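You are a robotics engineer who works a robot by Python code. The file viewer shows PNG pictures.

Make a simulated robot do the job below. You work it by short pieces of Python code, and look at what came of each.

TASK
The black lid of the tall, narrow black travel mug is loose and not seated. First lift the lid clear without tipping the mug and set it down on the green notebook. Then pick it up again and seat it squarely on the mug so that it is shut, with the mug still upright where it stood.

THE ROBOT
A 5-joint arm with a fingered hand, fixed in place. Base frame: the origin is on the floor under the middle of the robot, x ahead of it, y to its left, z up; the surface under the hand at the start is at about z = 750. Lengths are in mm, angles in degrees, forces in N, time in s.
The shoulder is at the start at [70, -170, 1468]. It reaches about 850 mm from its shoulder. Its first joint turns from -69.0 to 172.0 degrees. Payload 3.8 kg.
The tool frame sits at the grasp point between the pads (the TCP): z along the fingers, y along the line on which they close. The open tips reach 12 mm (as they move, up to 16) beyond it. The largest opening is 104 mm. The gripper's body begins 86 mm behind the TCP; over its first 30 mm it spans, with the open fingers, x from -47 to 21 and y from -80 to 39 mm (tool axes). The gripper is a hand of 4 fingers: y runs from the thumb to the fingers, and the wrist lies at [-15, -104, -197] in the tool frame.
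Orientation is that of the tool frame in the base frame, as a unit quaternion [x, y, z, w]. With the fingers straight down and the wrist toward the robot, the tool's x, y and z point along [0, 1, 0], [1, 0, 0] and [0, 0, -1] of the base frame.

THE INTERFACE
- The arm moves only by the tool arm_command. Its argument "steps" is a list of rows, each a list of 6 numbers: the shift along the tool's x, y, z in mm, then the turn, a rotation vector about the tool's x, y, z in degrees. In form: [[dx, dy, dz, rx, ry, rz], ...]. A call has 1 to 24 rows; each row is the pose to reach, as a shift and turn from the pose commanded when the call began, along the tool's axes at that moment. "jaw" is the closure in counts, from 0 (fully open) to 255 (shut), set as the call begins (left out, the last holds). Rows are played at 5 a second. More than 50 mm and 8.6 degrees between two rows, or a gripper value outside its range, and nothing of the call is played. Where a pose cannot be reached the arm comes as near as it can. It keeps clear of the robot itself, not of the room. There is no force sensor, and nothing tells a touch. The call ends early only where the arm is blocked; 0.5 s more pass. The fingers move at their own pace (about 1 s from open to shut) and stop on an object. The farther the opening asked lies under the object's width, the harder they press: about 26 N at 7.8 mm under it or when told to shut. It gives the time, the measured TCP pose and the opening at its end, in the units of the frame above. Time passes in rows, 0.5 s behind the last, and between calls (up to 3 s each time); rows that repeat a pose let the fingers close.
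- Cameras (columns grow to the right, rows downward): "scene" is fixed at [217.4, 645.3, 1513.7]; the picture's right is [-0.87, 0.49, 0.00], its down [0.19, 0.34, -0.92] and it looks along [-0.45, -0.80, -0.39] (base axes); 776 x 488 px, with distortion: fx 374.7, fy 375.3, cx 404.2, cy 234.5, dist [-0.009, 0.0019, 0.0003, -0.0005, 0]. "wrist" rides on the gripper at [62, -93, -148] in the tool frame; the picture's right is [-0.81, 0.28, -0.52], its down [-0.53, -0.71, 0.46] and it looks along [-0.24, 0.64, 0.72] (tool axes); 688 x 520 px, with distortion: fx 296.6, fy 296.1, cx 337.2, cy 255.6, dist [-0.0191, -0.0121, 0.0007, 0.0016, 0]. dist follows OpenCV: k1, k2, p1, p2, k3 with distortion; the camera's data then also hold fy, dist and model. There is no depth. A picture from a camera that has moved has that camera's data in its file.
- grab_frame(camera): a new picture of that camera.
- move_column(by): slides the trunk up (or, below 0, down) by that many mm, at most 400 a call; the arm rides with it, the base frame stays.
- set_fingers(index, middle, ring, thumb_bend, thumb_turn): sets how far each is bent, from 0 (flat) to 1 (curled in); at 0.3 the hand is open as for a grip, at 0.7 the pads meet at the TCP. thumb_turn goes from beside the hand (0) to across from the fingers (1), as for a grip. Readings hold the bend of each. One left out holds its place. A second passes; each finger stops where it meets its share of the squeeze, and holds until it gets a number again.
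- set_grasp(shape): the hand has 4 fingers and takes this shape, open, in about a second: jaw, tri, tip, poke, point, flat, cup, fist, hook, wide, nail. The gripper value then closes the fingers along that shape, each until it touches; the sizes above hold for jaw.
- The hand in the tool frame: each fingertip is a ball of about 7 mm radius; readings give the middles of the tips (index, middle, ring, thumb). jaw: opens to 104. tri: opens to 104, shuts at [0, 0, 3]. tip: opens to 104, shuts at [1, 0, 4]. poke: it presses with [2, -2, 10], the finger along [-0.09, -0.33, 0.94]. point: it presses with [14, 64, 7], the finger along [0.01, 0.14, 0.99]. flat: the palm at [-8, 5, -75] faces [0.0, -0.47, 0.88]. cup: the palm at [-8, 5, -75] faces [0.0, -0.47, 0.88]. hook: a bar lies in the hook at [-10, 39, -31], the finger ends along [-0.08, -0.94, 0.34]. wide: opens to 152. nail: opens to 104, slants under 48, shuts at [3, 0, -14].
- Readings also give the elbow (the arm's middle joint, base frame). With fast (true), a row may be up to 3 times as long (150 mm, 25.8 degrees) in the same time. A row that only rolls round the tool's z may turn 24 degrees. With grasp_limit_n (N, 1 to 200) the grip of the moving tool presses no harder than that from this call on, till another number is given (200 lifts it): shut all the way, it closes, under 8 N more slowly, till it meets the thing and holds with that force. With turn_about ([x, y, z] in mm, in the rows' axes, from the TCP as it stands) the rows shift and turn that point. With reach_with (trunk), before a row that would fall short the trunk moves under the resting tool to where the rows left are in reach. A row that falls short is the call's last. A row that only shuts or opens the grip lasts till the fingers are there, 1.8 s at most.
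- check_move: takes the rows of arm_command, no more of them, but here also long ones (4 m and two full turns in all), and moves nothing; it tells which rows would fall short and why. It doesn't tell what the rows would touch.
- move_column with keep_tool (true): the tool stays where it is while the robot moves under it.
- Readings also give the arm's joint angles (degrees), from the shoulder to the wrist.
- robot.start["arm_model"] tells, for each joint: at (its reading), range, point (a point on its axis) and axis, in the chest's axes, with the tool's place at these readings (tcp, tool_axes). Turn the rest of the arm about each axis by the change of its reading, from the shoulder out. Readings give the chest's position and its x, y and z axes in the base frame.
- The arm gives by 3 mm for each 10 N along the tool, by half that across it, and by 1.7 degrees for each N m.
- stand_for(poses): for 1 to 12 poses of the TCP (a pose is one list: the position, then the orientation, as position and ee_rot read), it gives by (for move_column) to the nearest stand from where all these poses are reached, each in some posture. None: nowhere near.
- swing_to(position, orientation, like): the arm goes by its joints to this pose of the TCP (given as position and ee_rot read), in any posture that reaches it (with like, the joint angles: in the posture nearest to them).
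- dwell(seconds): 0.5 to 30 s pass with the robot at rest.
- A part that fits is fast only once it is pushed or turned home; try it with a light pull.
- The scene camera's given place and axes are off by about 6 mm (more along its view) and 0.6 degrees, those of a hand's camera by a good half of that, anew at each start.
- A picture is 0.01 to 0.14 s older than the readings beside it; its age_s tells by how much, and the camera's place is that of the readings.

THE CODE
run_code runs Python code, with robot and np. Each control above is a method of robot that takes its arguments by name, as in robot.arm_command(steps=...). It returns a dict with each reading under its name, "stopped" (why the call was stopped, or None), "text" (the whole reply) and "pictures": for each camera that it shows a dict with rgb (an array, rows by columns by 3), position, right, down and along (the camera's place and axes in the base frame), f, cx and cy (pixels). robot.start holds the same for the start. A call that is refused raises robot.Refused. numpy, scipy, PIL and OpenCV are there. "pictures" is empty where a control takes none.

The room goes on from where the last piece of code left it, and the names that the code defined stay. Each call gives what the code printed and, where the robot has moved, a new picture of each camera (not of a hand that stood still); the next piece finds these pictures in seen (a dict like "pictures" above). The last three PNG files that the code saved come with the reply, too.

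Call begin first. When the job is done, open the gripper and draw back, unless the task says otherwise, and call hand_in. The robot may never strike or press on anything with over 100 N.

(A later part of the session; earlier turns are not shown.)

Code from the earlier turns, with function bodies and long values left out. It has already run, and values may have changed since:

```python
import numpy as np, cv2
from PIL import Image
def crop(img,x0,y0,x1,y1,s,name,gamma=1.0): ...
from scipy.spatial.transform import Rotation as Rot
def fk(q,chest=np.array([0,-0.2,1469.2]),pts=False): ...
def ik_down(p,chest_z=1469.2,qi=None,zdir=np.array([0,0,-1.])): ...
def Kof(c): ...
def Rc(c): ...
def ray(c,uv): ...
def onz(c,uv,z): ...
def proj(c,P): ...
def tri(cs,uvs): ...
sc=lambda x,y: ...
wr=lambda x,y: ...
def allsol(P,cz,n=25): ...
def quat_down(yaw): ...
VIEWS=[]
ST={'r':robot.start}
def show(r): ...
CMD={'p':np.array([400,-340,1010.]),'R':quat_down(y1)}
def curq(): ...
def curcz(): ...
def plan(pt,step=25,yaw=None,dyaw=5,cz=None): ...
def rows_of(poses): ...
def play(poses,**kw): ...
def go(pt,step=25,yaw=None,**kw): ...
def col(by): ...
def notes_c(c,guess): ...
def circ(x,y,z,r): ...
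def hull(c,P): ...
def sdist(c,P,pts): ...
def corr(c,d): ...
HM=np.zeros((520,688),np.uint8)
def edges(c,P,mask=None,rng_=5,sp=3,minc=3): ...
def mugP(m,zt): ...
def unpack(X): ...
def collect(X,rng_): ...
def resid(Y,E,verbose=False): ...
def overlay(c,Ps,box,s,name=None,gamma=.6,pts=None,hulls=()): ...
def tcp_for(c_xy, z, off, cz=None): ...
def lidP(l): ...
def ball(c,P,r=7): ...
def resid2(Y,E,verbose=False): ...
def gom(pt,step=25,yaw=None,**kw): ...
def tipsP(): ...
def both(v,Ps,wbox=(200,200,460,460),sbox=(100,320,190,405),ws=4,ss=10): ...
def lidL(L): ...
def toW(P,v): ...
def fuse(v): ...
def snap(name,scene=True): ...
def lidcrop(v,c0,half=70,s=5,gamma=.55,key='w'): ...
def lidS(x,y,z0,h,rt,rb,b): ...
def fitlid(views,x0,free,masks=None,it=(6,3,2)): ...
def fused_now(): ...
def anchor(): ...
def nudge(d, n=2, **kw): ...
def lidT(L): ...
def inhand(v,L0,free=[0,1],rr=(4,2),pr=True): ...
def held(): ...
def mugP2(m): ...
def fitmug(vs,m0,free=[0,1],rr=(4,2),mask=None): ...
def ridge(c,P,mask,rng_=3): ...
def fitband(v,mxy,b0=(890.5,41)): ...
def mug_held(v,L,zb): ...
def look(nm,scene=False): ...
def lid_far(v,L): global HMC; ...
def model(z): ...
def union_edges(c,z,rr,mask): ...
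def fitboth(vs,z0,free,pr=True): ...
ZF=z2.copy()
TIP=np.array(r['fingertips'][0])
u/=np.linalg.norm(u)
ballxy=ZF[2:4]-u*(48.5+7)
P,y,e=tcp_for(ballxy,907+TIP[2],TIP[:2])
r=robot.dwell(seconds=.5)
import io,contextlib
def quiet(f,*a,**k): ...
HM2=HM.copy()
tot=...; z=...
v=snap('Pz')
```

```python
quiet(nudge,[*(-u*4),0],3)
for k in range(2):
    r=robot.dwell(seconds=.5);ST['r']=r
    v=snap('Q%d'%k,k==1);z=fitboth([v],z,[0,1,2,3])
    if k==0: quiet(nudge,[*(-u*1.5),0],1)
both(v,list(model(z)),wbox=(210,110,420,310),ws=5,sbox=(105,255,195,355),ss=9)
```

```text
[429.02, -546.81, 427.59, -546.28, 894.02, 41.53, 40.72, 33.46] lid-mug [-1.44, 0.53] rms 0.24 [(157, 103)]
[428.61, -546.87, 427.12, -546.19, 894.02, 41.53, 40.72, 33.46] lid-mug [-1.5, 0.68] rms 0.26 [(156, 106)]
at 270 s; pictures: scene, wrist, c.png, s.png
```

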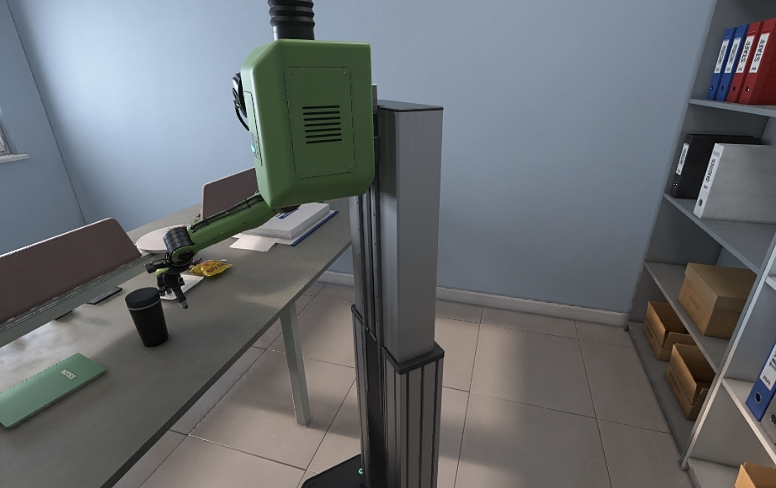

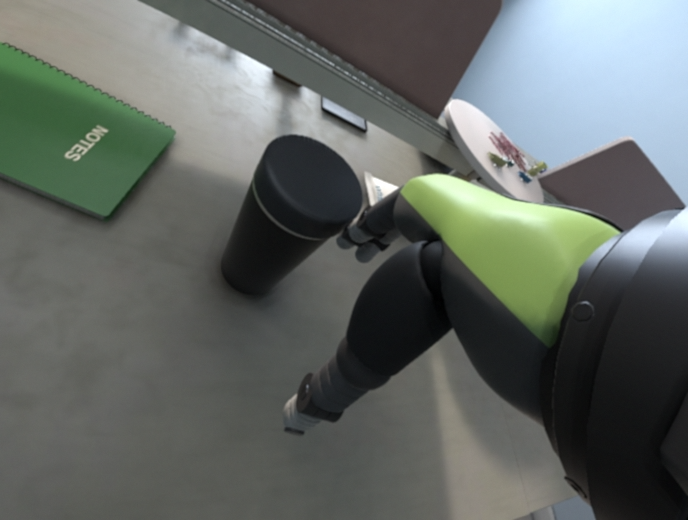

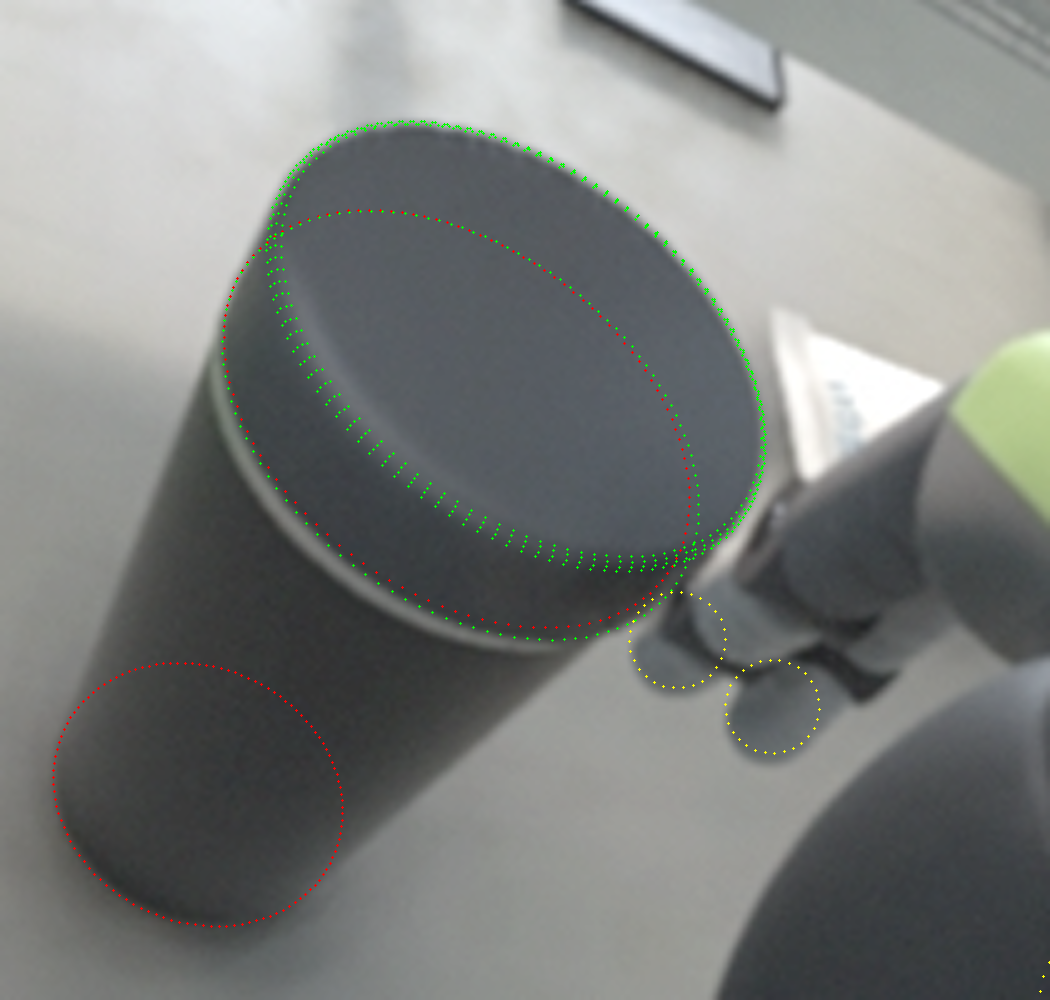

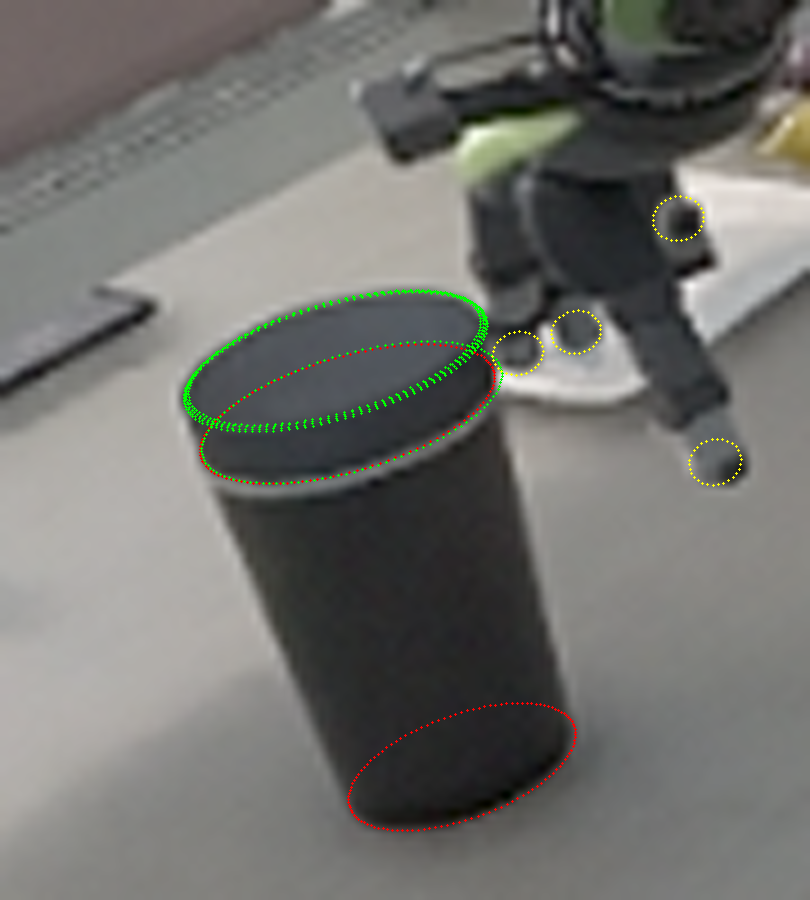

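```python
quiet(nudge,[*(-u*8),0],3)
quiet(nudge,[0,0,38],6)
gom([380,-500,952],10)
r=robot.arm_command(steps=[[0]*6]*2,jaw=255,grasp_limit_n=20);r=robot.dwell(seconds=1);show(r);print(r['fingertips'],r['bend'])
MC=np.array([429.0,-546.5])
ft=np.array(r['fingertips']);ctr=ft[[0,1,3]].mean(0);print(ctr)
P,y,e=tcp_for(MC,945,ctr[:2]);gom(P,10)
P,y,e=tcp_for(MC,931,ctr[:2]);gom(P,4)
r=robot.dwell(seconds=.5);show(r);v=snap('R');print(v['pos'],tipsP())
both(v,list(model(ZF)),sbox=(105,245,195,355),ss=9)
```

```text
t 275.9 stop None pos [380.8, -500.4, 949.8] zaxis [-0.002, 0.004, -1.0] yaw -87.4 open 97.1 q [-3.8, 36.9, 0.0, 88.3, 0.0, -83.8, 90.2] chest [-0.1, 0.2, 1470.3]
   err [ 0.8 -0.4 -2.2]
t 281.4 stop None pos [379.4, -499.5, 951.3] zaxis [-0.002, 0.002, -1.0] yaw -87.4 open 0.0 q [-3.9, 37.0, 0.0, 88.4, 0.0, -83.8, 90.3] chest [-0.5, 0.2, 1470.3]
[[3.1, 6.4, 4.7], [-11.2, -1.2, 1.8], [-24.3, -4.4, -66.8], [-1.2, 0.3, 0.4]] [0.68, 0.72, 1.0, 0.74, 1.0]
[-3.1  1.8  2.3]
t 283.3 stop None pos [432.4, -546.4, 946.6] zaxis [-0.002, -0.0, -1.0] yaw -82.1 open 0.0 q [7.5, 36.7, 0.0, 71.4, 0.0, -72.8, 79.2] chest [-0.2, 0.2, 1470.3]
   err [ 0.6 -2.1  1.6]
t 284.6 stop None pos [431.2, -544.5, 930.4] zaxis [0.0, 0.0, -1.0] yaw -78.5 open 0.0 q [6.6, 36.1, 0.0, 69.4, 0.0, -67.7, 76.9] chest [-0.6, 0.2, 1470.3]
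   err [-0.5 -0.4 -0.6]
t 285.1 stop None pos [431.3, -544.8, 930.1] zaxis [0.0, 0.0, -1.0] yaw -78.5 open 0.0 q [6.6, 36.1, 0.0, 69.2, 0.0, -67.7, 76.8] chest [-0.5, 0.2, 1470.3]
[ 430.9 -544.8  930. ] [[ 437.3 -542.4  928.5]
 [ 419.7 -538.7  933.3]
 [ 405.9 -546.2  995.3]
 [ 432.4 -554.   932.8]]
at 285 s; pictures: scene, wrist, c.png, s.png
```

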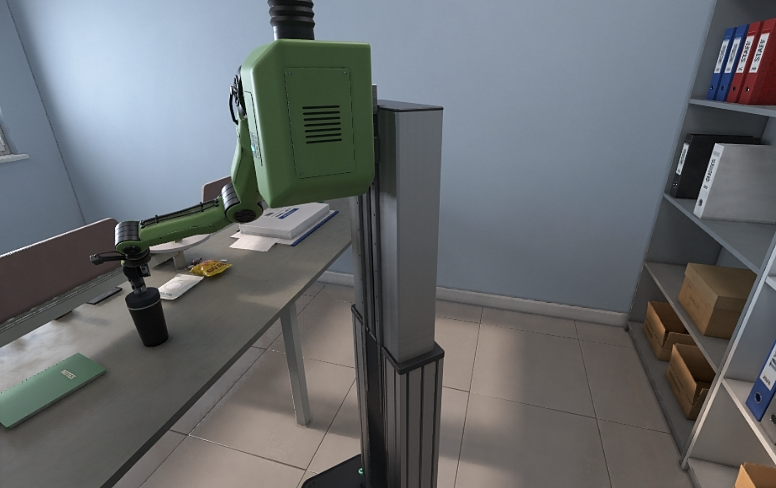

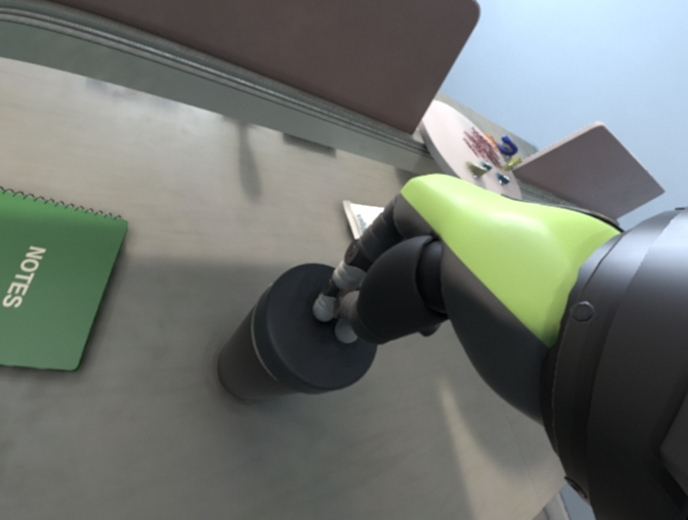

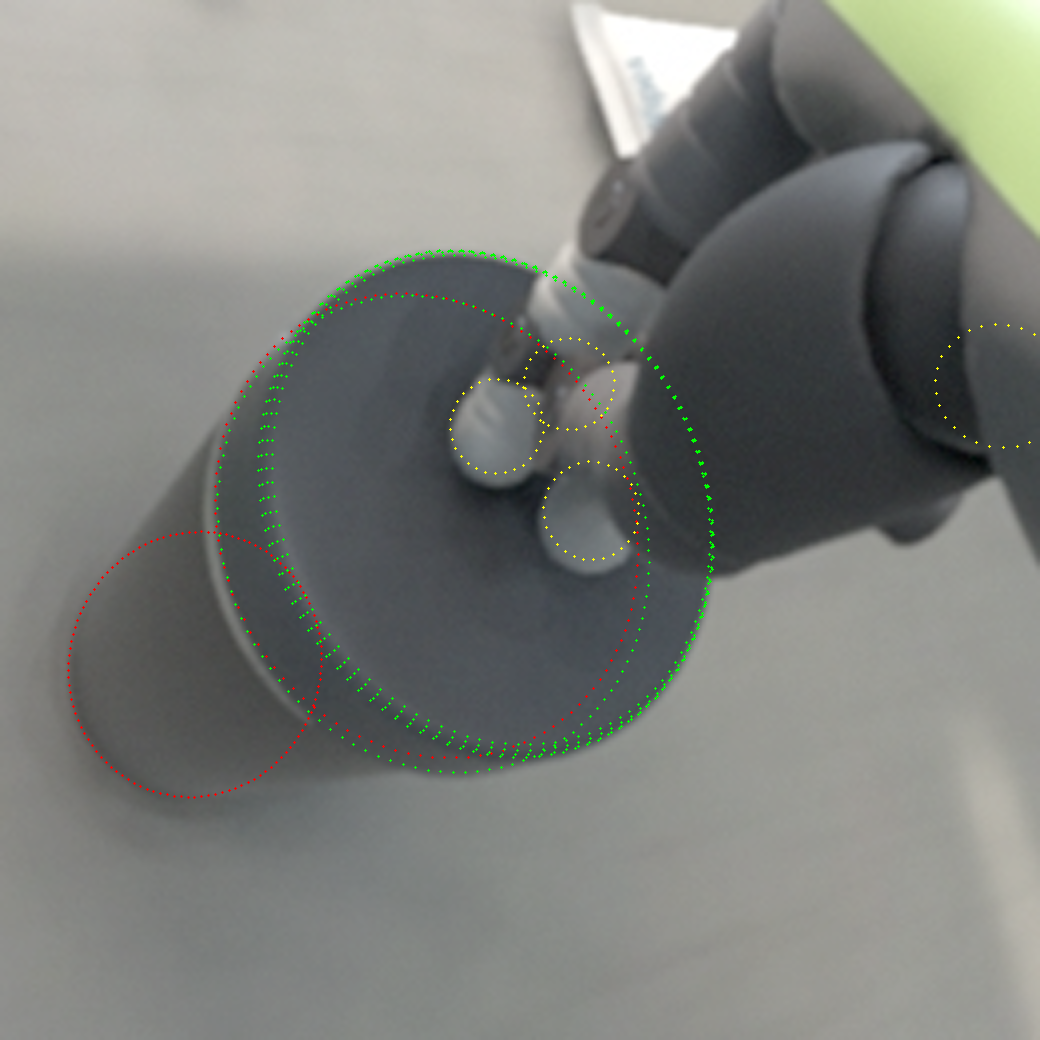

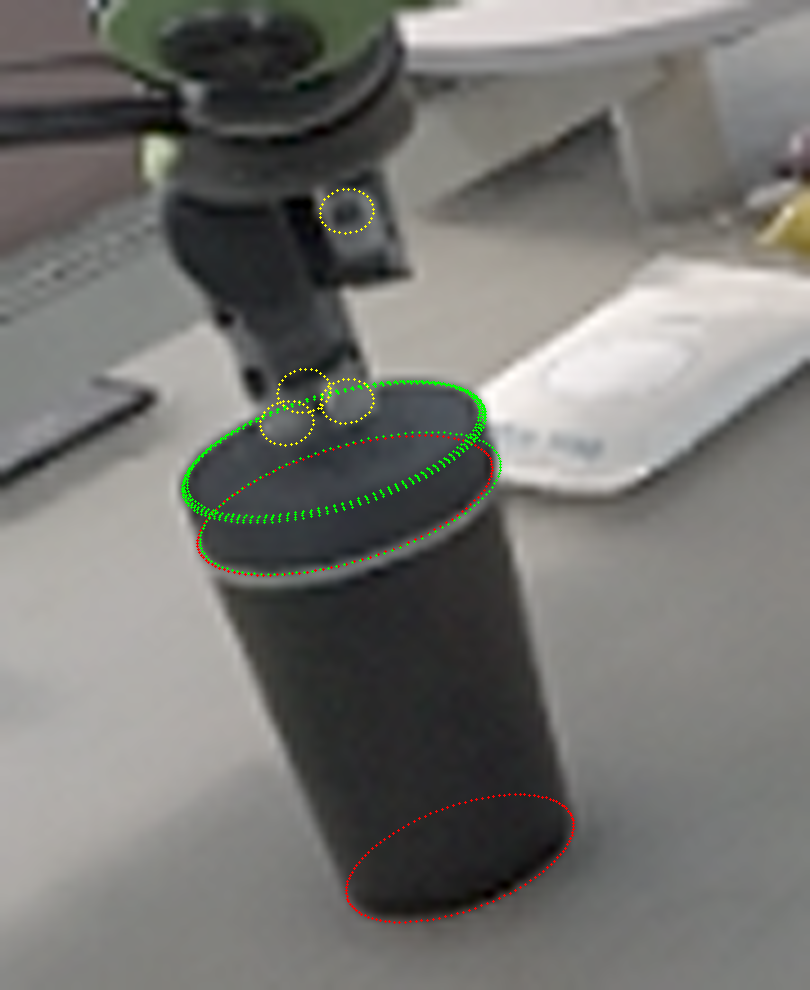

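```python
quiet(nudge,[0,0,15],4)
r=robot.arm_command(steps=[[0]*6],jaw=0);r=robot.dwell(seconds=1);show(r);print(r['fingertips'],r['bend'])
r=robot.arm_command(steps=[[0]*6],jaw=195);r=robot.dwell(seconds=1.5);show(r);print(r['fingertips'],r['bend'])
r=robot.dwell(seconds=1.5);show(r);print(r['fingertips'],r['bend'])
```

```text
t 292.6 stop None pos [429.5, -543.9, 945.7] zaxis [0.002, 0.0, -1.0] yaw -82.8 open 95.0 q [6.9, 36.7, 0.0, 72.0, 0.0, -73.1, 80.0] chest [-0.5, 0.2, 1470.3]
[[8.8, 59.3, 3.1], [-8.9, 59.1, 3.2], [-25.1, -6.7, -55.3], [0.8, -59.5, 0.8]] [0.31, 0.3, 0.95, 0.35, 0.97]
t 296.2 stop None pos [429.5, -543.9, 945.7] zaxis [0.002, 0.0, -1.0] yaw -82.8 open 23.6 q [6.9, 36.7, 0.0, 72.0, 0.0, -73.1, 80.0] chest [-0.5, 0.2, 1470.3]
[[7.9, 18.7, 3.5], [-9.3, 18.7, 3.6], [-25.3, -7.3, -55.1], [-0.1, -20.0, 2.3]] [0.61, 0.61, 0.95, 0.61, 1.0]
t 297.7 stop None pos [429.5, -543.9, 945.7] zaxis [0.002, 0.0, -1.0] yaw -82.8 open 23.6 q [6.9, 36.7, 0.0, 72.0, 0.0, -73.1, 80.0] chest [-0.5, 0.2, 1470.3]
[[7.9, 18.7, 3.5], [-9.3, 18.7, 3.6], [-25.3, -7.3, -55.1], [-0.1, -20.0, 2.3]] [0.61, 0.61, 0.95, 0.61, 1.0]
at 298 s; pictures: scene, wrist
```

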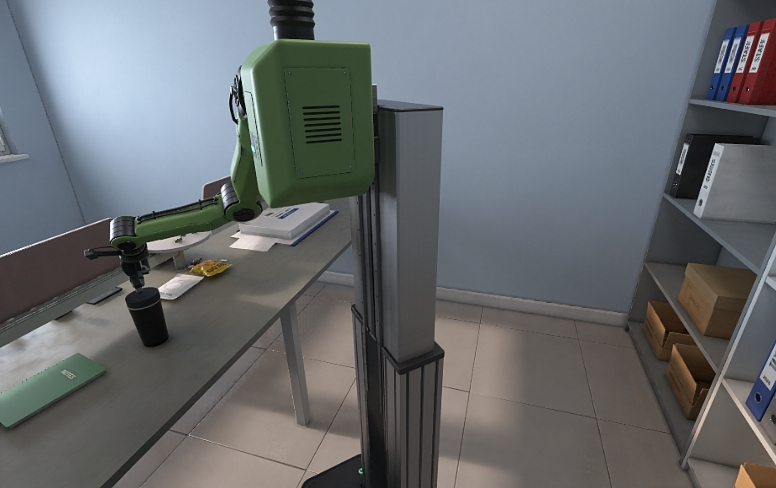

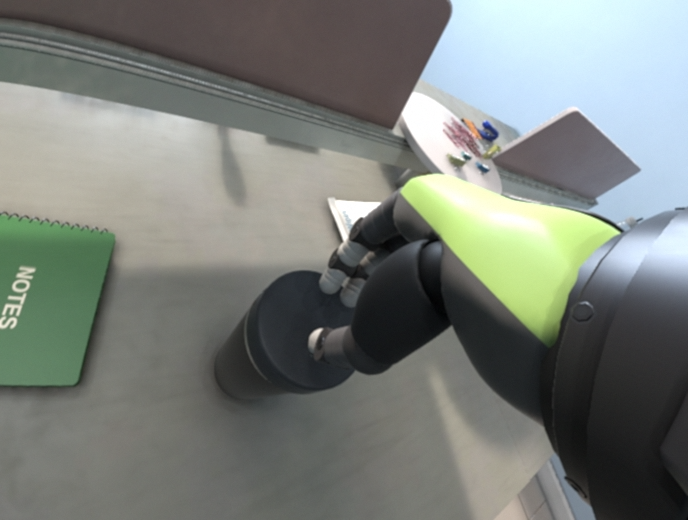

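```python
HM2=np.zeros((520,688),np.uint8)
cv2.fillPoly(HM2,[np.array([(314,280),(335,238),(360,208),(405,172),(450,168),(688,195),(688,520),(580,520),(535,420),(450,335),(395,380),(355,382),(320,368),(303,345),(318,300)])],1)
P,y,e=tcp_for(MC,930,[-.5,6]);gom(P,4)
r=robot.dwell(seconds=.5);show(r);v=snap('S0');z=fitboth([v],ZF,[0,1,2,3]);ZP=z.copy()
CMD['p']=v['pos'].copy();CMD['R']=Rot.from_quat(v['rot'])
def pstep(dz,nm,n=2):
    r=quiet(nudge,[0,0,dz],n);v=snap(nm)
    z=fitboth([v],ZP,[0,1,2,3],False);z4=fitboth([v],z,[0,1,2,3,4],False)
    print(nm,r['stopped'],'cmd z %.1f'%CMD['p'][2],'meas',v['pos'],'give %.1f'%(v['pos'][2]-CMD['p'][2]),'mug',np.round(z[:2],1),'off',np.round(z[2:4]-z[:2],2).tolist(),'lidz %.1f'%z4[4],'chest',r['chest position'],[r['fingertips'][i] for i in (0,1,3)])
    return v,z
for k in range(5):
    v,z=pstep(-2.5,'S%d'%(k+1))
both(v,list(model(z)),sbox=(105,245,195,355),ss=9)
```

```text
t 299.1 stop None pos [429.8, -539.8, 930.8] zaxis [0.002, 0.002, -1.0] yaw -78.3 open 23.6 q [5.8, 36.0, 0.0, 70.7, 0.0, -68.3, 77.2] chest [-0.5, 0.2, 1470.3]
   err [1.5 0.7 0.8]
t 299.6 stop None pos [429.8, -539.6, 930.7] zaxis [0.002, 0.002, -1.0] yaw -78.3 open 23.6 q [5.8, 36.0, 0.0, 70.7, 0.0, -68.4, 77.2] chest [-0.5, 0.2, 1470.3]
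[429.37, -546.2, 427.7, -545.47, 894.02, 41.53, 40.72, 33.46] lid-mug [-1.68, 0.73] rms 0.29 [(97, 58)]
S1 None cmd z 927.7 meas [ 429.3 -539.4  929.1] give 1.4 mug [ 429.5 -546.2] off [-1.75, 0.78] lidz 893.7 chest [-0.5, 0.2, 1470.3] [[7.9, 18.7, 3.5], [-9.3, 18.7, 3.6], [-0.1, -20.0, 2.3]]
S2 None cmd z 925.2 meas [ 430.  -539.   928.6] give 3.5 mug [ 429.7 -545.9] off [-1.61, 0.83] lidz 893.3 chest [-0.9, 0.5, 1470.3] [[7.9, 18.7, 3.5], [-9.3, 18.7, 3.6], [-0.1, -20.0, 2.3]]
S3 None cmd z 922.7 meas [ 431.3 -538.2  928.1] give 5.4 mug [ 430.2 -545.7] off [-1.58, 0.77] lidz 893.1 chest [-2.2, 2.2, 1469.6] [[7.9, 18.7, 3.5], [-8.3, 18.6, 3.3], [-1.3, -20.3, 2.7]]
S4 None cmd z 920.2 meas [ 432.8 -537.9  927.7] give 7.5 mug [ 431. -546.] off [-1.49, 0.55] lidz 893.2 chest [-2.5, 2.1, 1470.6] [[7.7, 18.2, 3.7], [-8.3, 18.3, 2.6], [-1.5, -19.3, 2.0]]
S5 None cmd z 917.7 meas [ 433.1 -537.8  926.7] give 9.1 mug [ 430.5 -546.1] off [-1.53, 0.58] lidz 892.8 chest [-3.1, 3.0, 1470.1] [[8.2, 15.1, 3.0], [-8.7, 15.8, 2.8], [-1.7, -14.0, 1.6]]
at 303 s; pictures: scene, wrist, c.png, s.png
```

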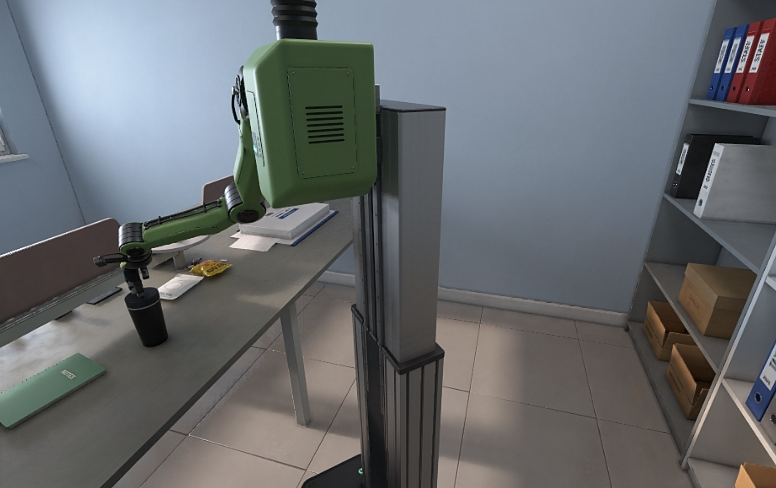

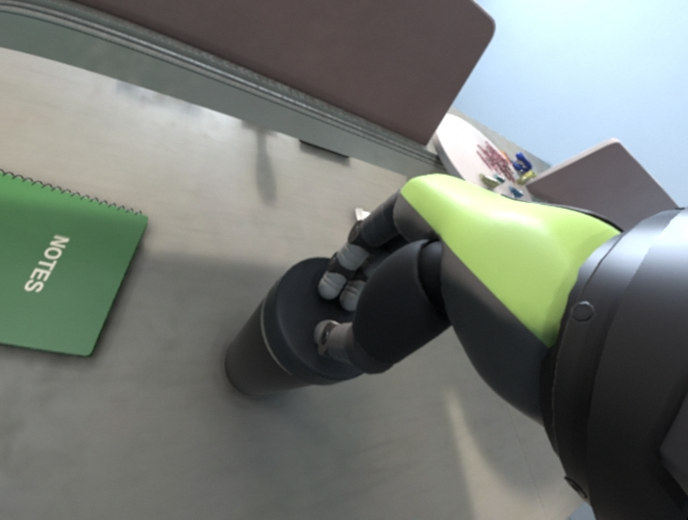

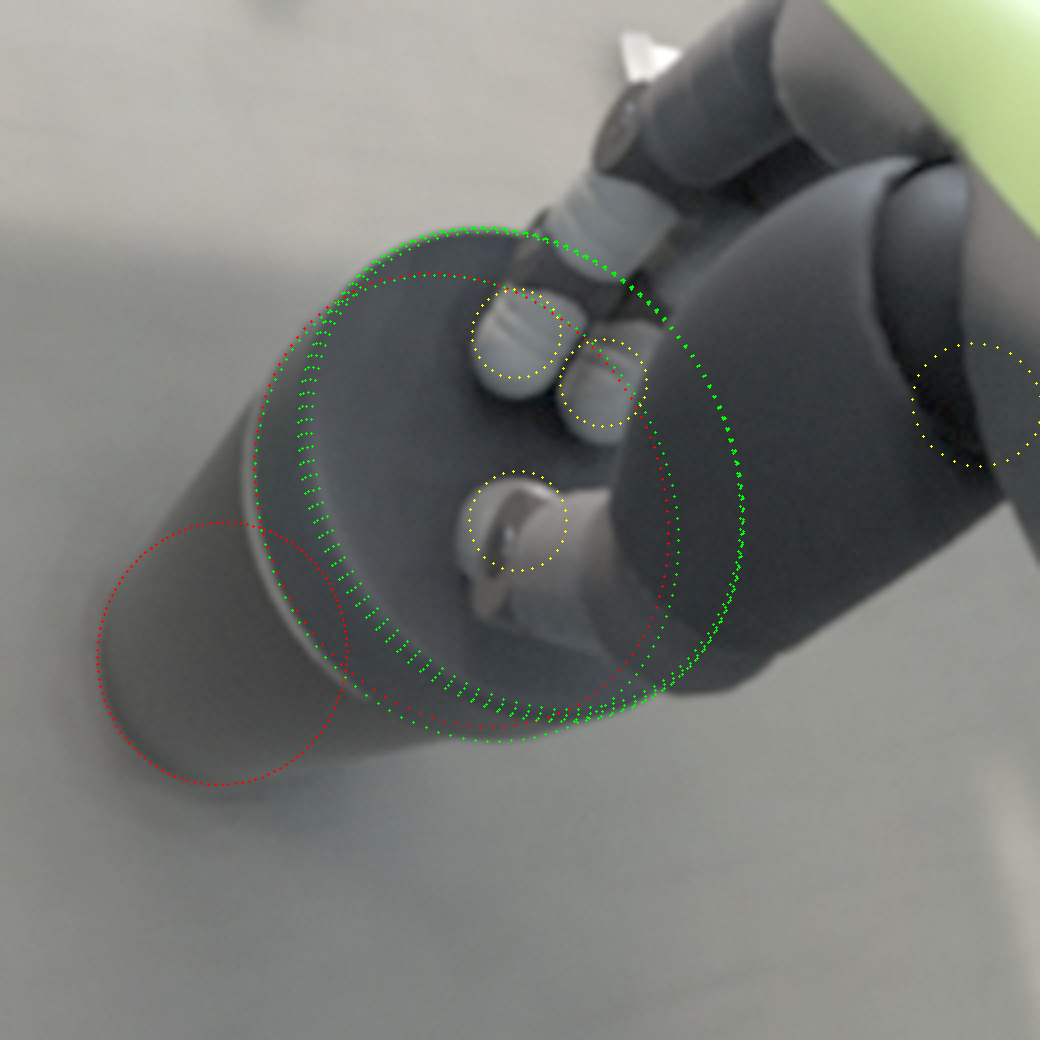

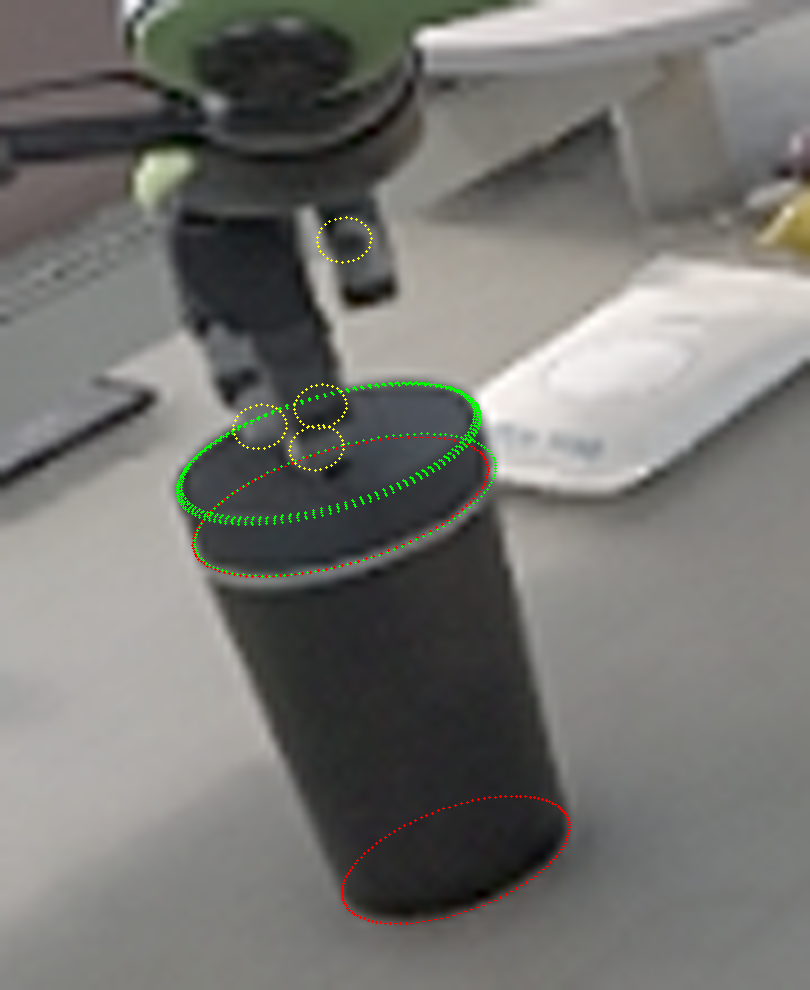

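```python
quiet(nudge,[0,0,12],6);quiet(nudge,[0,0,12],3)
r=robot.dwell(seconds=.5);show(r);v=snap('T0');z=fitboth([v],ZP,[0,1,2,3]);fitboth([v],z,[0,1,2,3,4])
r=robot.arm_command(steps=[[0]*6],jaw=0);r=robot.dwell(seconds=.5);show(r);print(r['fingertips'])
HM2=HM.copy();cv2.fillPoly(HM2,[np.array([(330,245),(345,222),(360,208),(400,180),(400,260),(350,268)])],1)
P,y,e=tcp_for(z[2:4],925,[0,-2]);gom(P,5)
r=robot.dwell(seconds=.5);show(r);v=snap('T1');z=fitboth([v],ZP,[0,1,2,3])
both(v,list(model(z)),sbox=(105,245,195,355),ss=9)
```

```text
t 306.3 stop None pos [430.1, -539.6, 941.6] zaxis [0.004, 0.002, -1.0] yaw -81.6 open 26.3 q [6.3, 36.4, 0.0, 72.4, 0.0, -72.3, 79.6] chest [0.8, -0.6, 1469.8]
[431.23, -546.75, 429.55, -546.2, 894.02, 41.53, 40.72, 33.46] lid-mug [-1.69, 0.54] rms 0.28 [(96, 63)]
[431.41, -546.67, 429.63, -546.2, 893.62, 41.53, 40.72, 33.46] lid-mug [-1.78, 0.47] rms 0.26 [(88, 62)]
t 308.2 stop None pos [430.1, -539.6, 941.5] zaxis [0.004, 0.002, -1.0] yaw -81.6 open 97.3 q [6.3, 36.4, 0.0, 72.4, 0.0, -72.3, 79.6] chest [0.8, -0.6, 1469.8]
[[8.5, 55.7, 4.3], [-8.8, 58.8, 3.5], [-25.0, -6.6, -54.6], [0.5, -59.0, 1.0]]
t 309.6 stop None pos [429.5, -547.9, 925.4] zaxis [-0.002, -0.0, -1.0] yaw -78.1 open 97.3 q [6.6, 36.1, 0.0, 68.0, 0.0, -66.4, 76.4] chest [0.8, -0.7, 1469.8]
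   err [-0.5  0.3  0.4]
t 310.2 stop None pos [429.4, -547.8, 925.5] zaxis [-0.002, -0.0, -1.0] yaw -78.2 open 97.3 q [6.6, 36.1, 0.0, 68.1, 0.0, -66.4, 76.5] chest [0.8, -0.6, 1469.8]
[431.05, -546.74, 429.36, -546.22, 894.02, 41.53, 40.72, 33.46] lid-mug [-1.69, 0.53] rms 0.36 [(100, 59)]
at 311 s; pictures: scene, wrist, c.png, s.png
```

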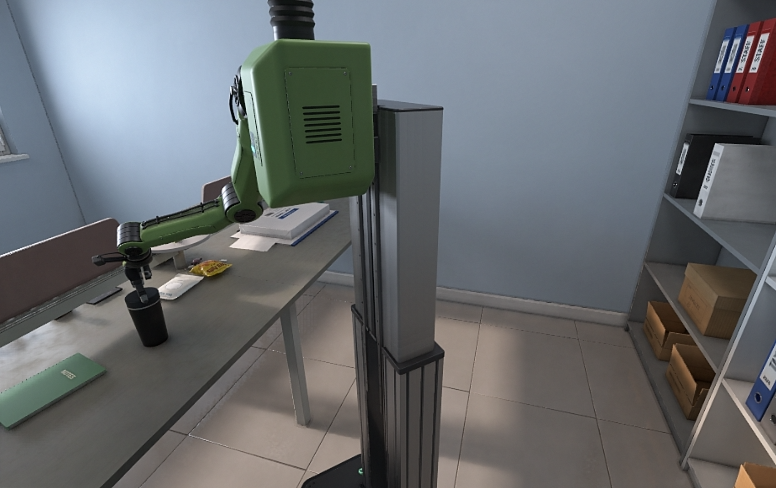

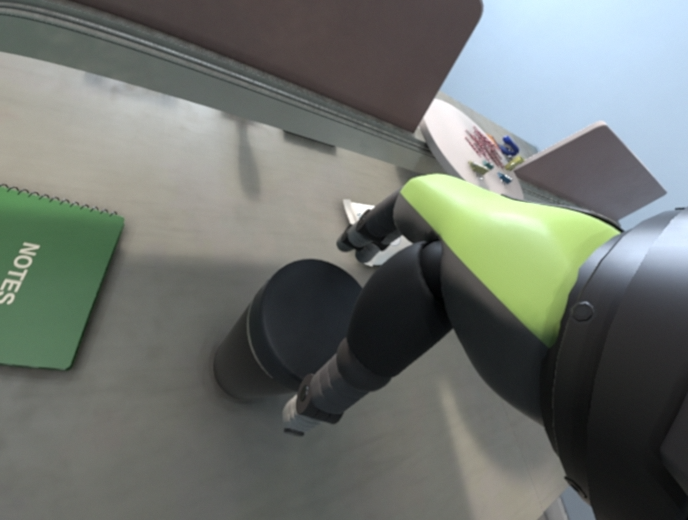

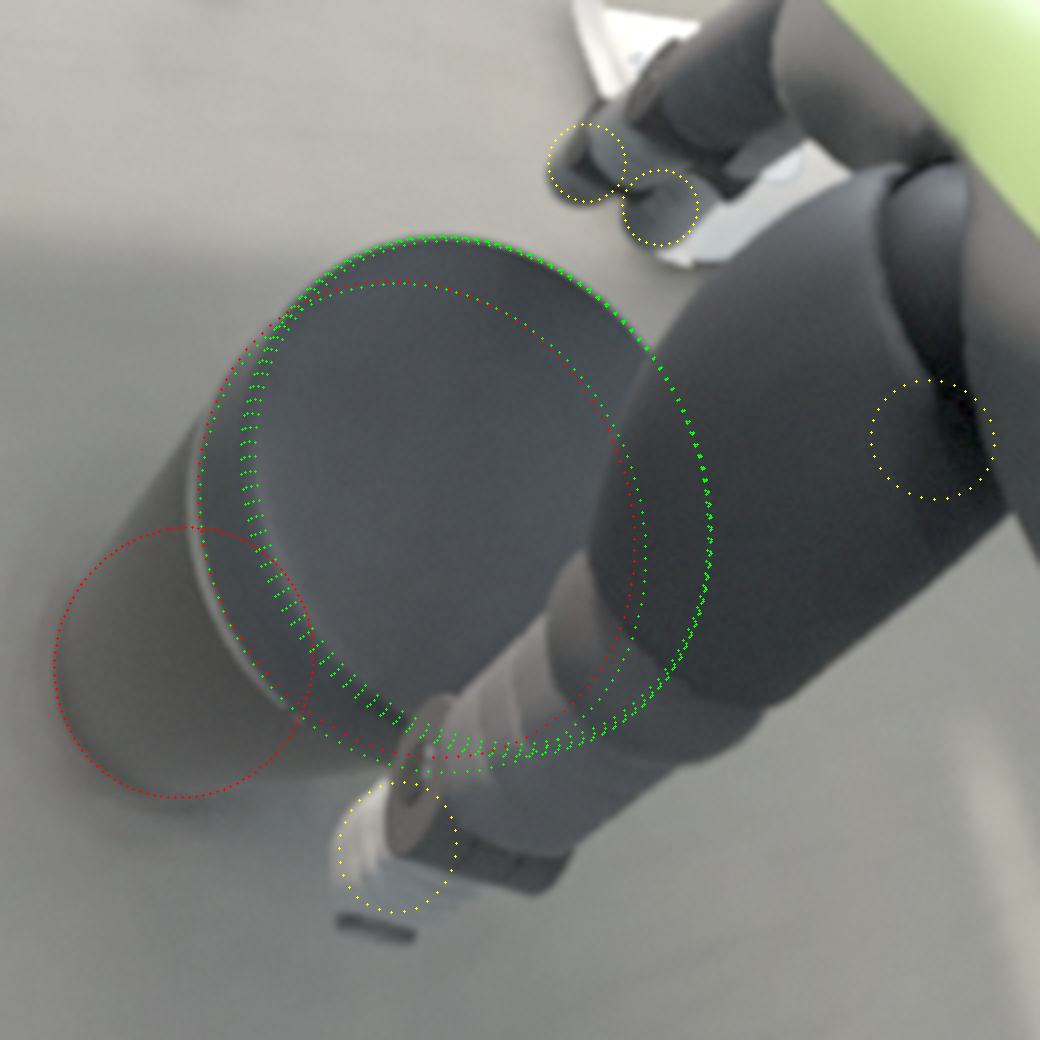

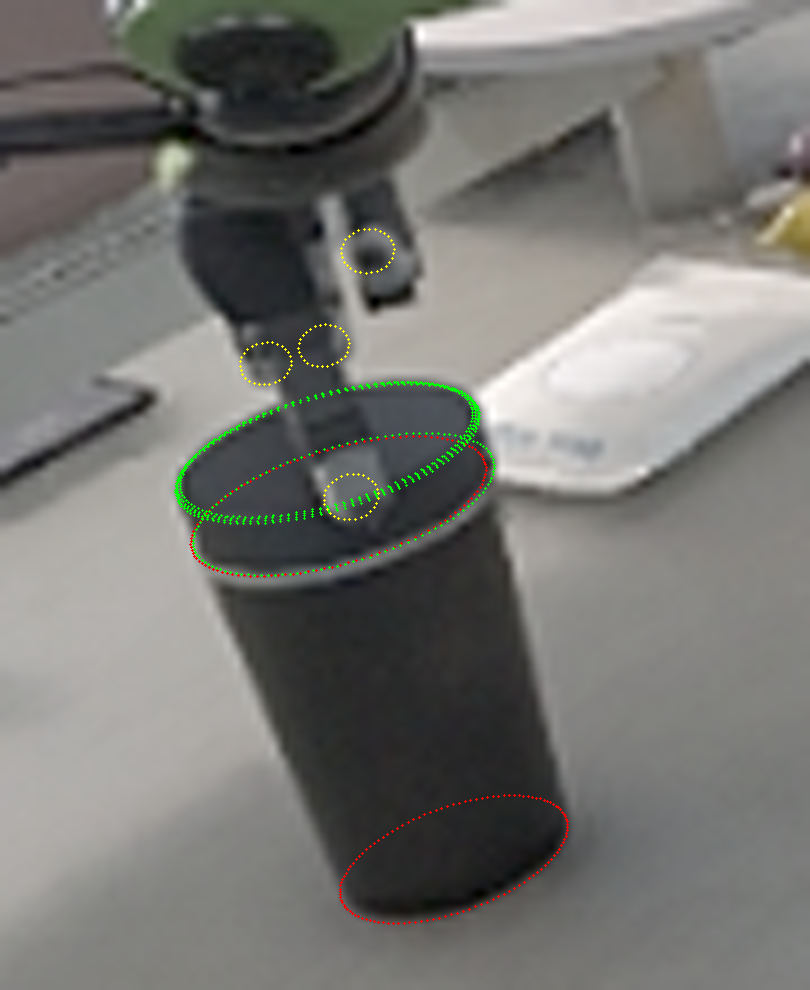

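```python
CMD['p']=v['pos'].copy();CMD['R']=Rot.from_quat(v['rot'])
P,y,e=tcp_for(z[2:4],907.3,[0,-2.7]);go(P,3)
r=robot.dwell(seconds=.5);show(r);v=snap('U0');z=fitboth([v],z,[0,1,2,3]);
print('lid in tool',Rot.from_quat(v['rot']).inv().apply(np.r_[z[2:4],914.7]-v['pos']))
a=overlay(v['w'],[],(205,230,385,420),3,gamma=.5)
r=robot.arm_command(steps=[[0]*6]*2,jaw=255,grasp_limit_n=12);r=robot.dwell(seconds=1);show(r);print(r['fingertips'])
v=snap('U1');b=overlay(v['w'],[],(205,230,385,420),3,gamma=.5);held()
nudge([0,0,6],4);r=robot.dwell(seconds=1);show(r);held()
v=snap('U2');c_=overlay(v['w'],[],(205,230,385,420),3,gamma=.5)
Image.fromarray(np.hstack([a,b,c_])).save('cmp.png')
Image.fromarray(np.hstack([lidcrop(q,[430,-546,850],40,7,.6,key='s') for q in VIEWS[-2:]])).save('s.png')
```

```text
t 314.2 stop None pos [429.7, -549.5, 906.8] zaxis [-0.002, -0.002, -1.0] yaw -73.6 open 97.3 q [6.5, 35.4, 0.0, 64.2, 0.0, -59.9, 72.8] chest [0.9, -0.5, 1469.8]
   err [-0.4 -0.7 -0.5]
t 314.9 stop None pos [429.4, -549.9, 906.9] zaxis [-0.002, -0.002, -1.0] yaw -73.6 open 97.3 q [6.5, 35.4, 0.0, 64.2, 0.0, -59.9, 72.8] chest [0.8, -0.6, 1469.8]
[431.41, -546.99, 429.62, -546.22, 894.02, 41.53, 40.72, 33.46] lid-mug [-1.8, 0.77] rms 0.28 [(89, 37)]
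lid in tool [ 1.4 -3.5 -7.9]
t 318.2 stop None pos [428.8, -550.3, 908.3] zaxis [-0.002, -0.002, -1.0] yaw -73.6 open 87.4 q [6.5, 35.4, 0.0, 64.3, 0.0, -59.9, 72.8] chest [0.7, -0.3, 1469.8]
[[9.4, 49.1, 6.2], [-8.7, 43.5, 3.8], [-24.8, -7.2, -62.1], [0.3, -47.1, 3.5]]
   held w 93.4 [[9.4, 49.1, 6.2], [-8.7, 43.5, 3.8], [-24.8, -7.2, -62.1], [0.3, -47.1, 3.5]]
t 319.6 stop None pos [428.8, -550.3, 914.8] zaxis [-0.006, -0.003, -1.0] yaw -74.9 open 87.4 q [6.5, 35.8, 0.0, 65.7, 0.0, -62.1, 73.8] chest [1.2, -0.9, 1469.8]
   err [-1.3 -1.5  1.5]
t 320.7 stop None pos [429.1, -550.2, 914.6] zaxis [-0.006, -0.001, -1.0] yaw -74.9 open 87.4 q [6.6, 35.8, 0.0, 65.6, 0.0, -62.2, 73.7] chest [1.1, -1.0, 1469.8]
   held w 94.3 [[9.4, 49.1, 6.2], [-8.7, 43.5, 3.8], [-25.0, -4.5, -65.6], [0.3, -48.0, 2.8]]
at 321 s; pictures: scene, wrist, cmp.png, s.png
```

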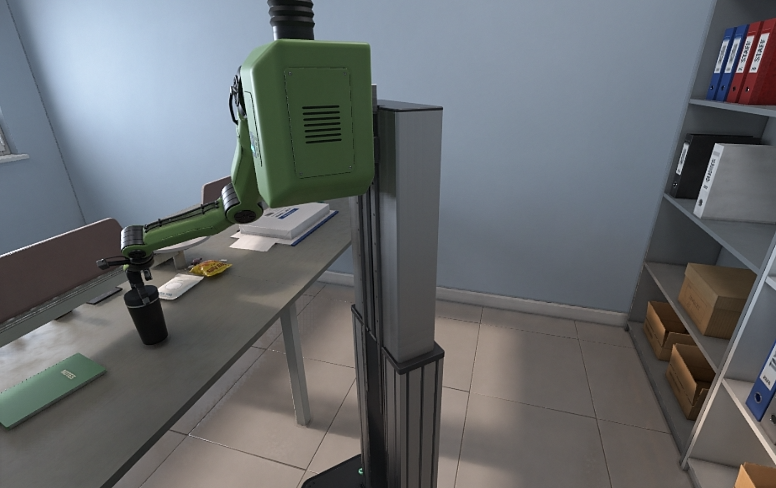

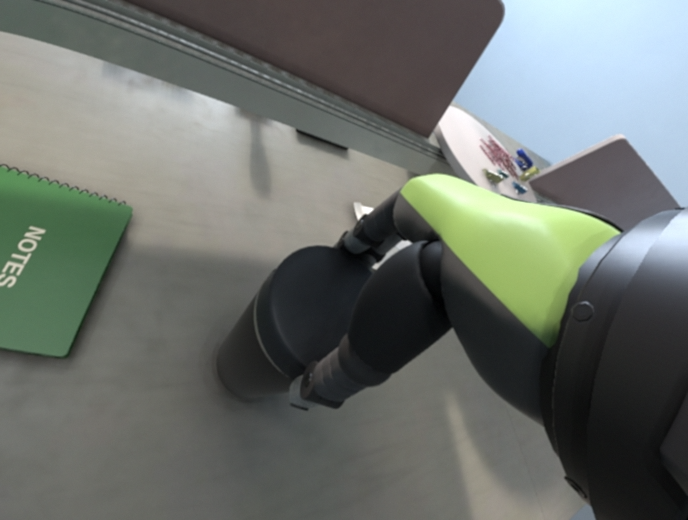

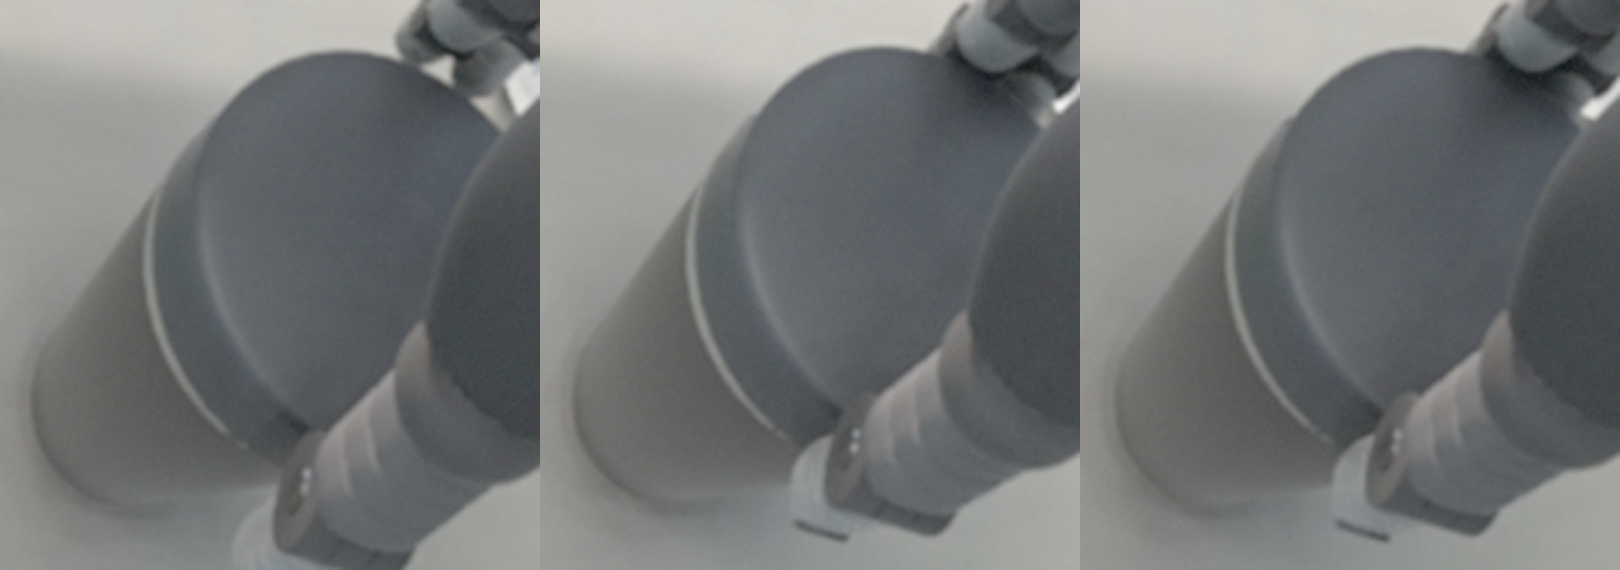

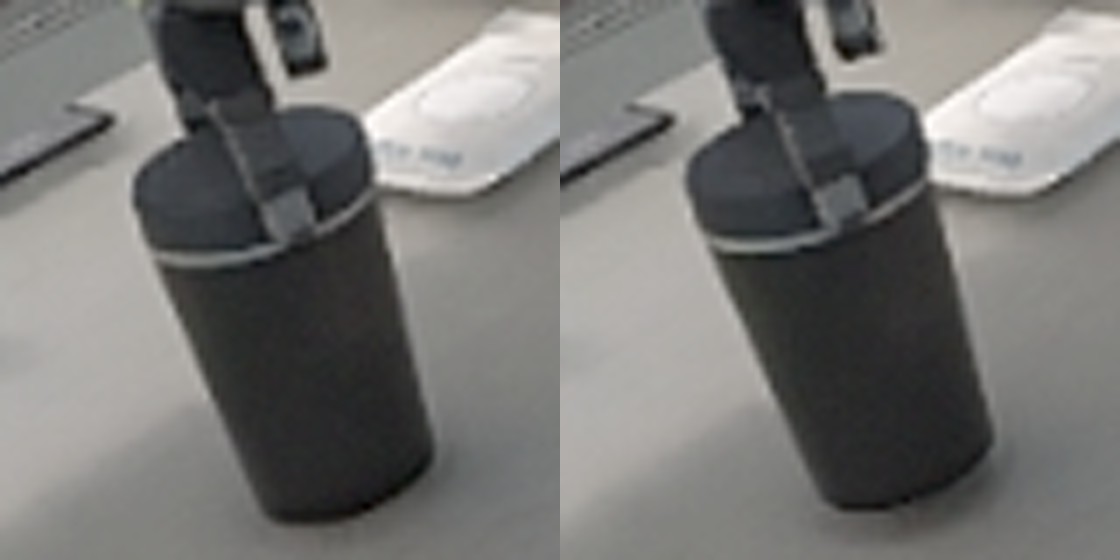

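```python
nudge([-1,0.5,-6.5],6);r=robot.dwell(seconds=.5);show(r)
r=robot.arm_command(steps=[[0]*6],jaw=0);r=robot.dwell(seconds=1);show(r);print(r['fingertips'])
v=snap('V0');z=fitboth([v],z,[0,1,2,3])
CMD['p']=v['pos'].copy();CMD['R']=Rot.from_quat(v['rot'])
P,y,e=tcp_for(z[2:4],911.5,[0,-1.5]);go(P,2)
r=robot.dwell(seconds=.5);show(r);v=snap('V1');z=fitboth([v],z,[0,1,2,3]);
print('lid in tool',Rot.from_quat(v['rot']).inv().apply(np.r_[z[2:4],914.7]-v['pos']))
a=overlay(v['w'],[],(205,230,385,420),3,gamma=.5)
r=robot.arm_command(steps=[[0]*6]*2,jaw=255,grasp_limit_n=12);r=robot.dwell(seconds=.5);show(r);print(r['fingertips'])
v=snap('V2');b=overlay(v['w'],[],(205,230,385,420),3,gamma=.5)
nudge([0,0,4.5],3);print(ST['r']['fingertips'])
v=snap('V3');c_=overlay(v['w'],[],(205,230,385,420),3,gamma=.5)
nudge([0,0,-5],4);print(ST['r']['fingertips'])
r=robot.arm_command(steps=[[0]*6],jaw=0);r=robot.dwell(seconds=1);show(r)
v=snap('V4');z=fitboth([v],z,[0,1,2,3])
Image.fromarray(np.hstack([a,b,c_])).save('cmp.png')
Image.fromarray(np.hstack([lidcrop(q,[430,-546,850],36,7,.6,key='s') for q in VIEWS[-3:]])).save('s.png')
```

```text
t 322.1 stop None pos [428.6, -551.3, 907.5] zaxis [0.0, 0.0, -1.0] yaw -73.6 open 87.4 q [6.4, 35.5, 0.0, 64.4, 0.0, -60.0, 72.9] chest [0.7, -0.7, 1469.8]
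   err [-0.5 -3.   0.7]
t 322.6 stop None pos [428.4, -551.3, 907.4] zaxis [0.0, -0.002, -1.0] yaw -73.6 open 87.4 q [6.4, 35.5, 0.0, 64.5, 0.0, -60.0, 73.0] chest [0.7, -0.7, 1469.8]
t 325.1 stop None pos [429.2, -550.1, 907.4] zaxis [0.0, 0.0, -1.0] yaw -73.6 open 103.8 q [6.5, 35.4, 0.0, 64.1, 0.0, -59.7, 72.9] chest [0.8, -0.6, 1469.8]
[[8.5, 58.9, 3.2], [-8.2, 59.5, 3.4], [-25.0, -7.2, -55.9], [0.3, -60.1, 1.5]]
[430.77, -547.38, 428.95, -546.92, 894.02, 41.53, 40.72, 33.46] lid-mug [-1.82, 0.47] rms 0.34 [(90, 36)]
t 326.6 stop None pos [428.5, -547.9, 911.6] zaxis [-0.002, -0.0, -1.0] yaw -74.6 open 103.8 q [6.1, 35.6, 0.0, 65.7, 0.0, -61.6, 74.0] chest [0.8, -0.5, 1469.8]
   err [-0.9  0.5  0.1]
t 327.1 stop None pos [428.1, -547.4, 913.1] zaxis [-0.002, -0.0, -1.0] yaw -74.6 open 103.8 q [6.1, 35.6, 0.0, 65.9, 0.0, -61.7, 74.0] chest [0.8, -0.6, 1469.8]
[429.86, -547.53, 428.14, -547.24, 894.02, 41.53, 40.72, 33.46] lid-mug [-1.71, 0.29] rms 0.22 [(85, 39)]
lid in tool [-0.1 -0.5 -2.1]
t 329.5 stop None pos [428.2, -546.9, 913.1] zaxis [-0.002, -0.0, -1.0] yaw -74.6 open 75.7 q [6.2, 35.6, 0.0, 65.8, 0.0, -61.7, 73.9] chest [0.5, -0.4, 1469.8]
[[9.4, 45.6, 5.0], [-9.4, 45.0, 4.2], [-25.8, -6.1, -63.3], [0.0, -46.0, 3.0]]
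t 330.5 stop None pos [428.1, -547.2, 916.3] zaxis [-0.002, 0.002, -1.0] yaw -75.8 open 75.7 q [6.3, 35.7, 0.0, 66.4, 0.0, -63.2, 74.7] chest [1.0, -0.9, 1469.8]
   err [-1.3  1.2  0.3]
[[9.4, 45.6, 5.0], [-9.4, 45.0, 4.2], [-24.4, -4.5, -64.5], [0.0, -46.0, 3.0]]
t 331.8 stop None pos [429.0, -547.6, 912.0] zaxis [-0.002, 0.002, -1.0] yaw -74.5 open 75.5 q [6.6, 35.5, 0.0, 65.2, 0.0, -61.5, 73.5] chest [0.4, -0.1, 1469.9]
   err [-0.4  0.8  1. ]
[[9.4, 45.6, 5.0], [-9.4, 45.0, 4.2], [-24.4, -4.5, -64.5], [0.0, -44.8, 3.5]]
t 334.3 stop None pos [429.9, -547.6, 910.1] zaxis [-0.002, 0.002, -1.0] yaw -74.5 open 101.9 q [6.5, 35.5, 0.0, 65.2, 0.0, -61.4, 73.6] chest [0.8, -0.6, 1469.8]
[431.55, -548.38, 429.82, -547.53, 894.02, 41.53, 40.72, 33.46] lid-mug [-1.73, 0.85] rms 0.37 [(95, 37)]
at 334 s; pictures: scene, wrist, cmp.png, s.png
```

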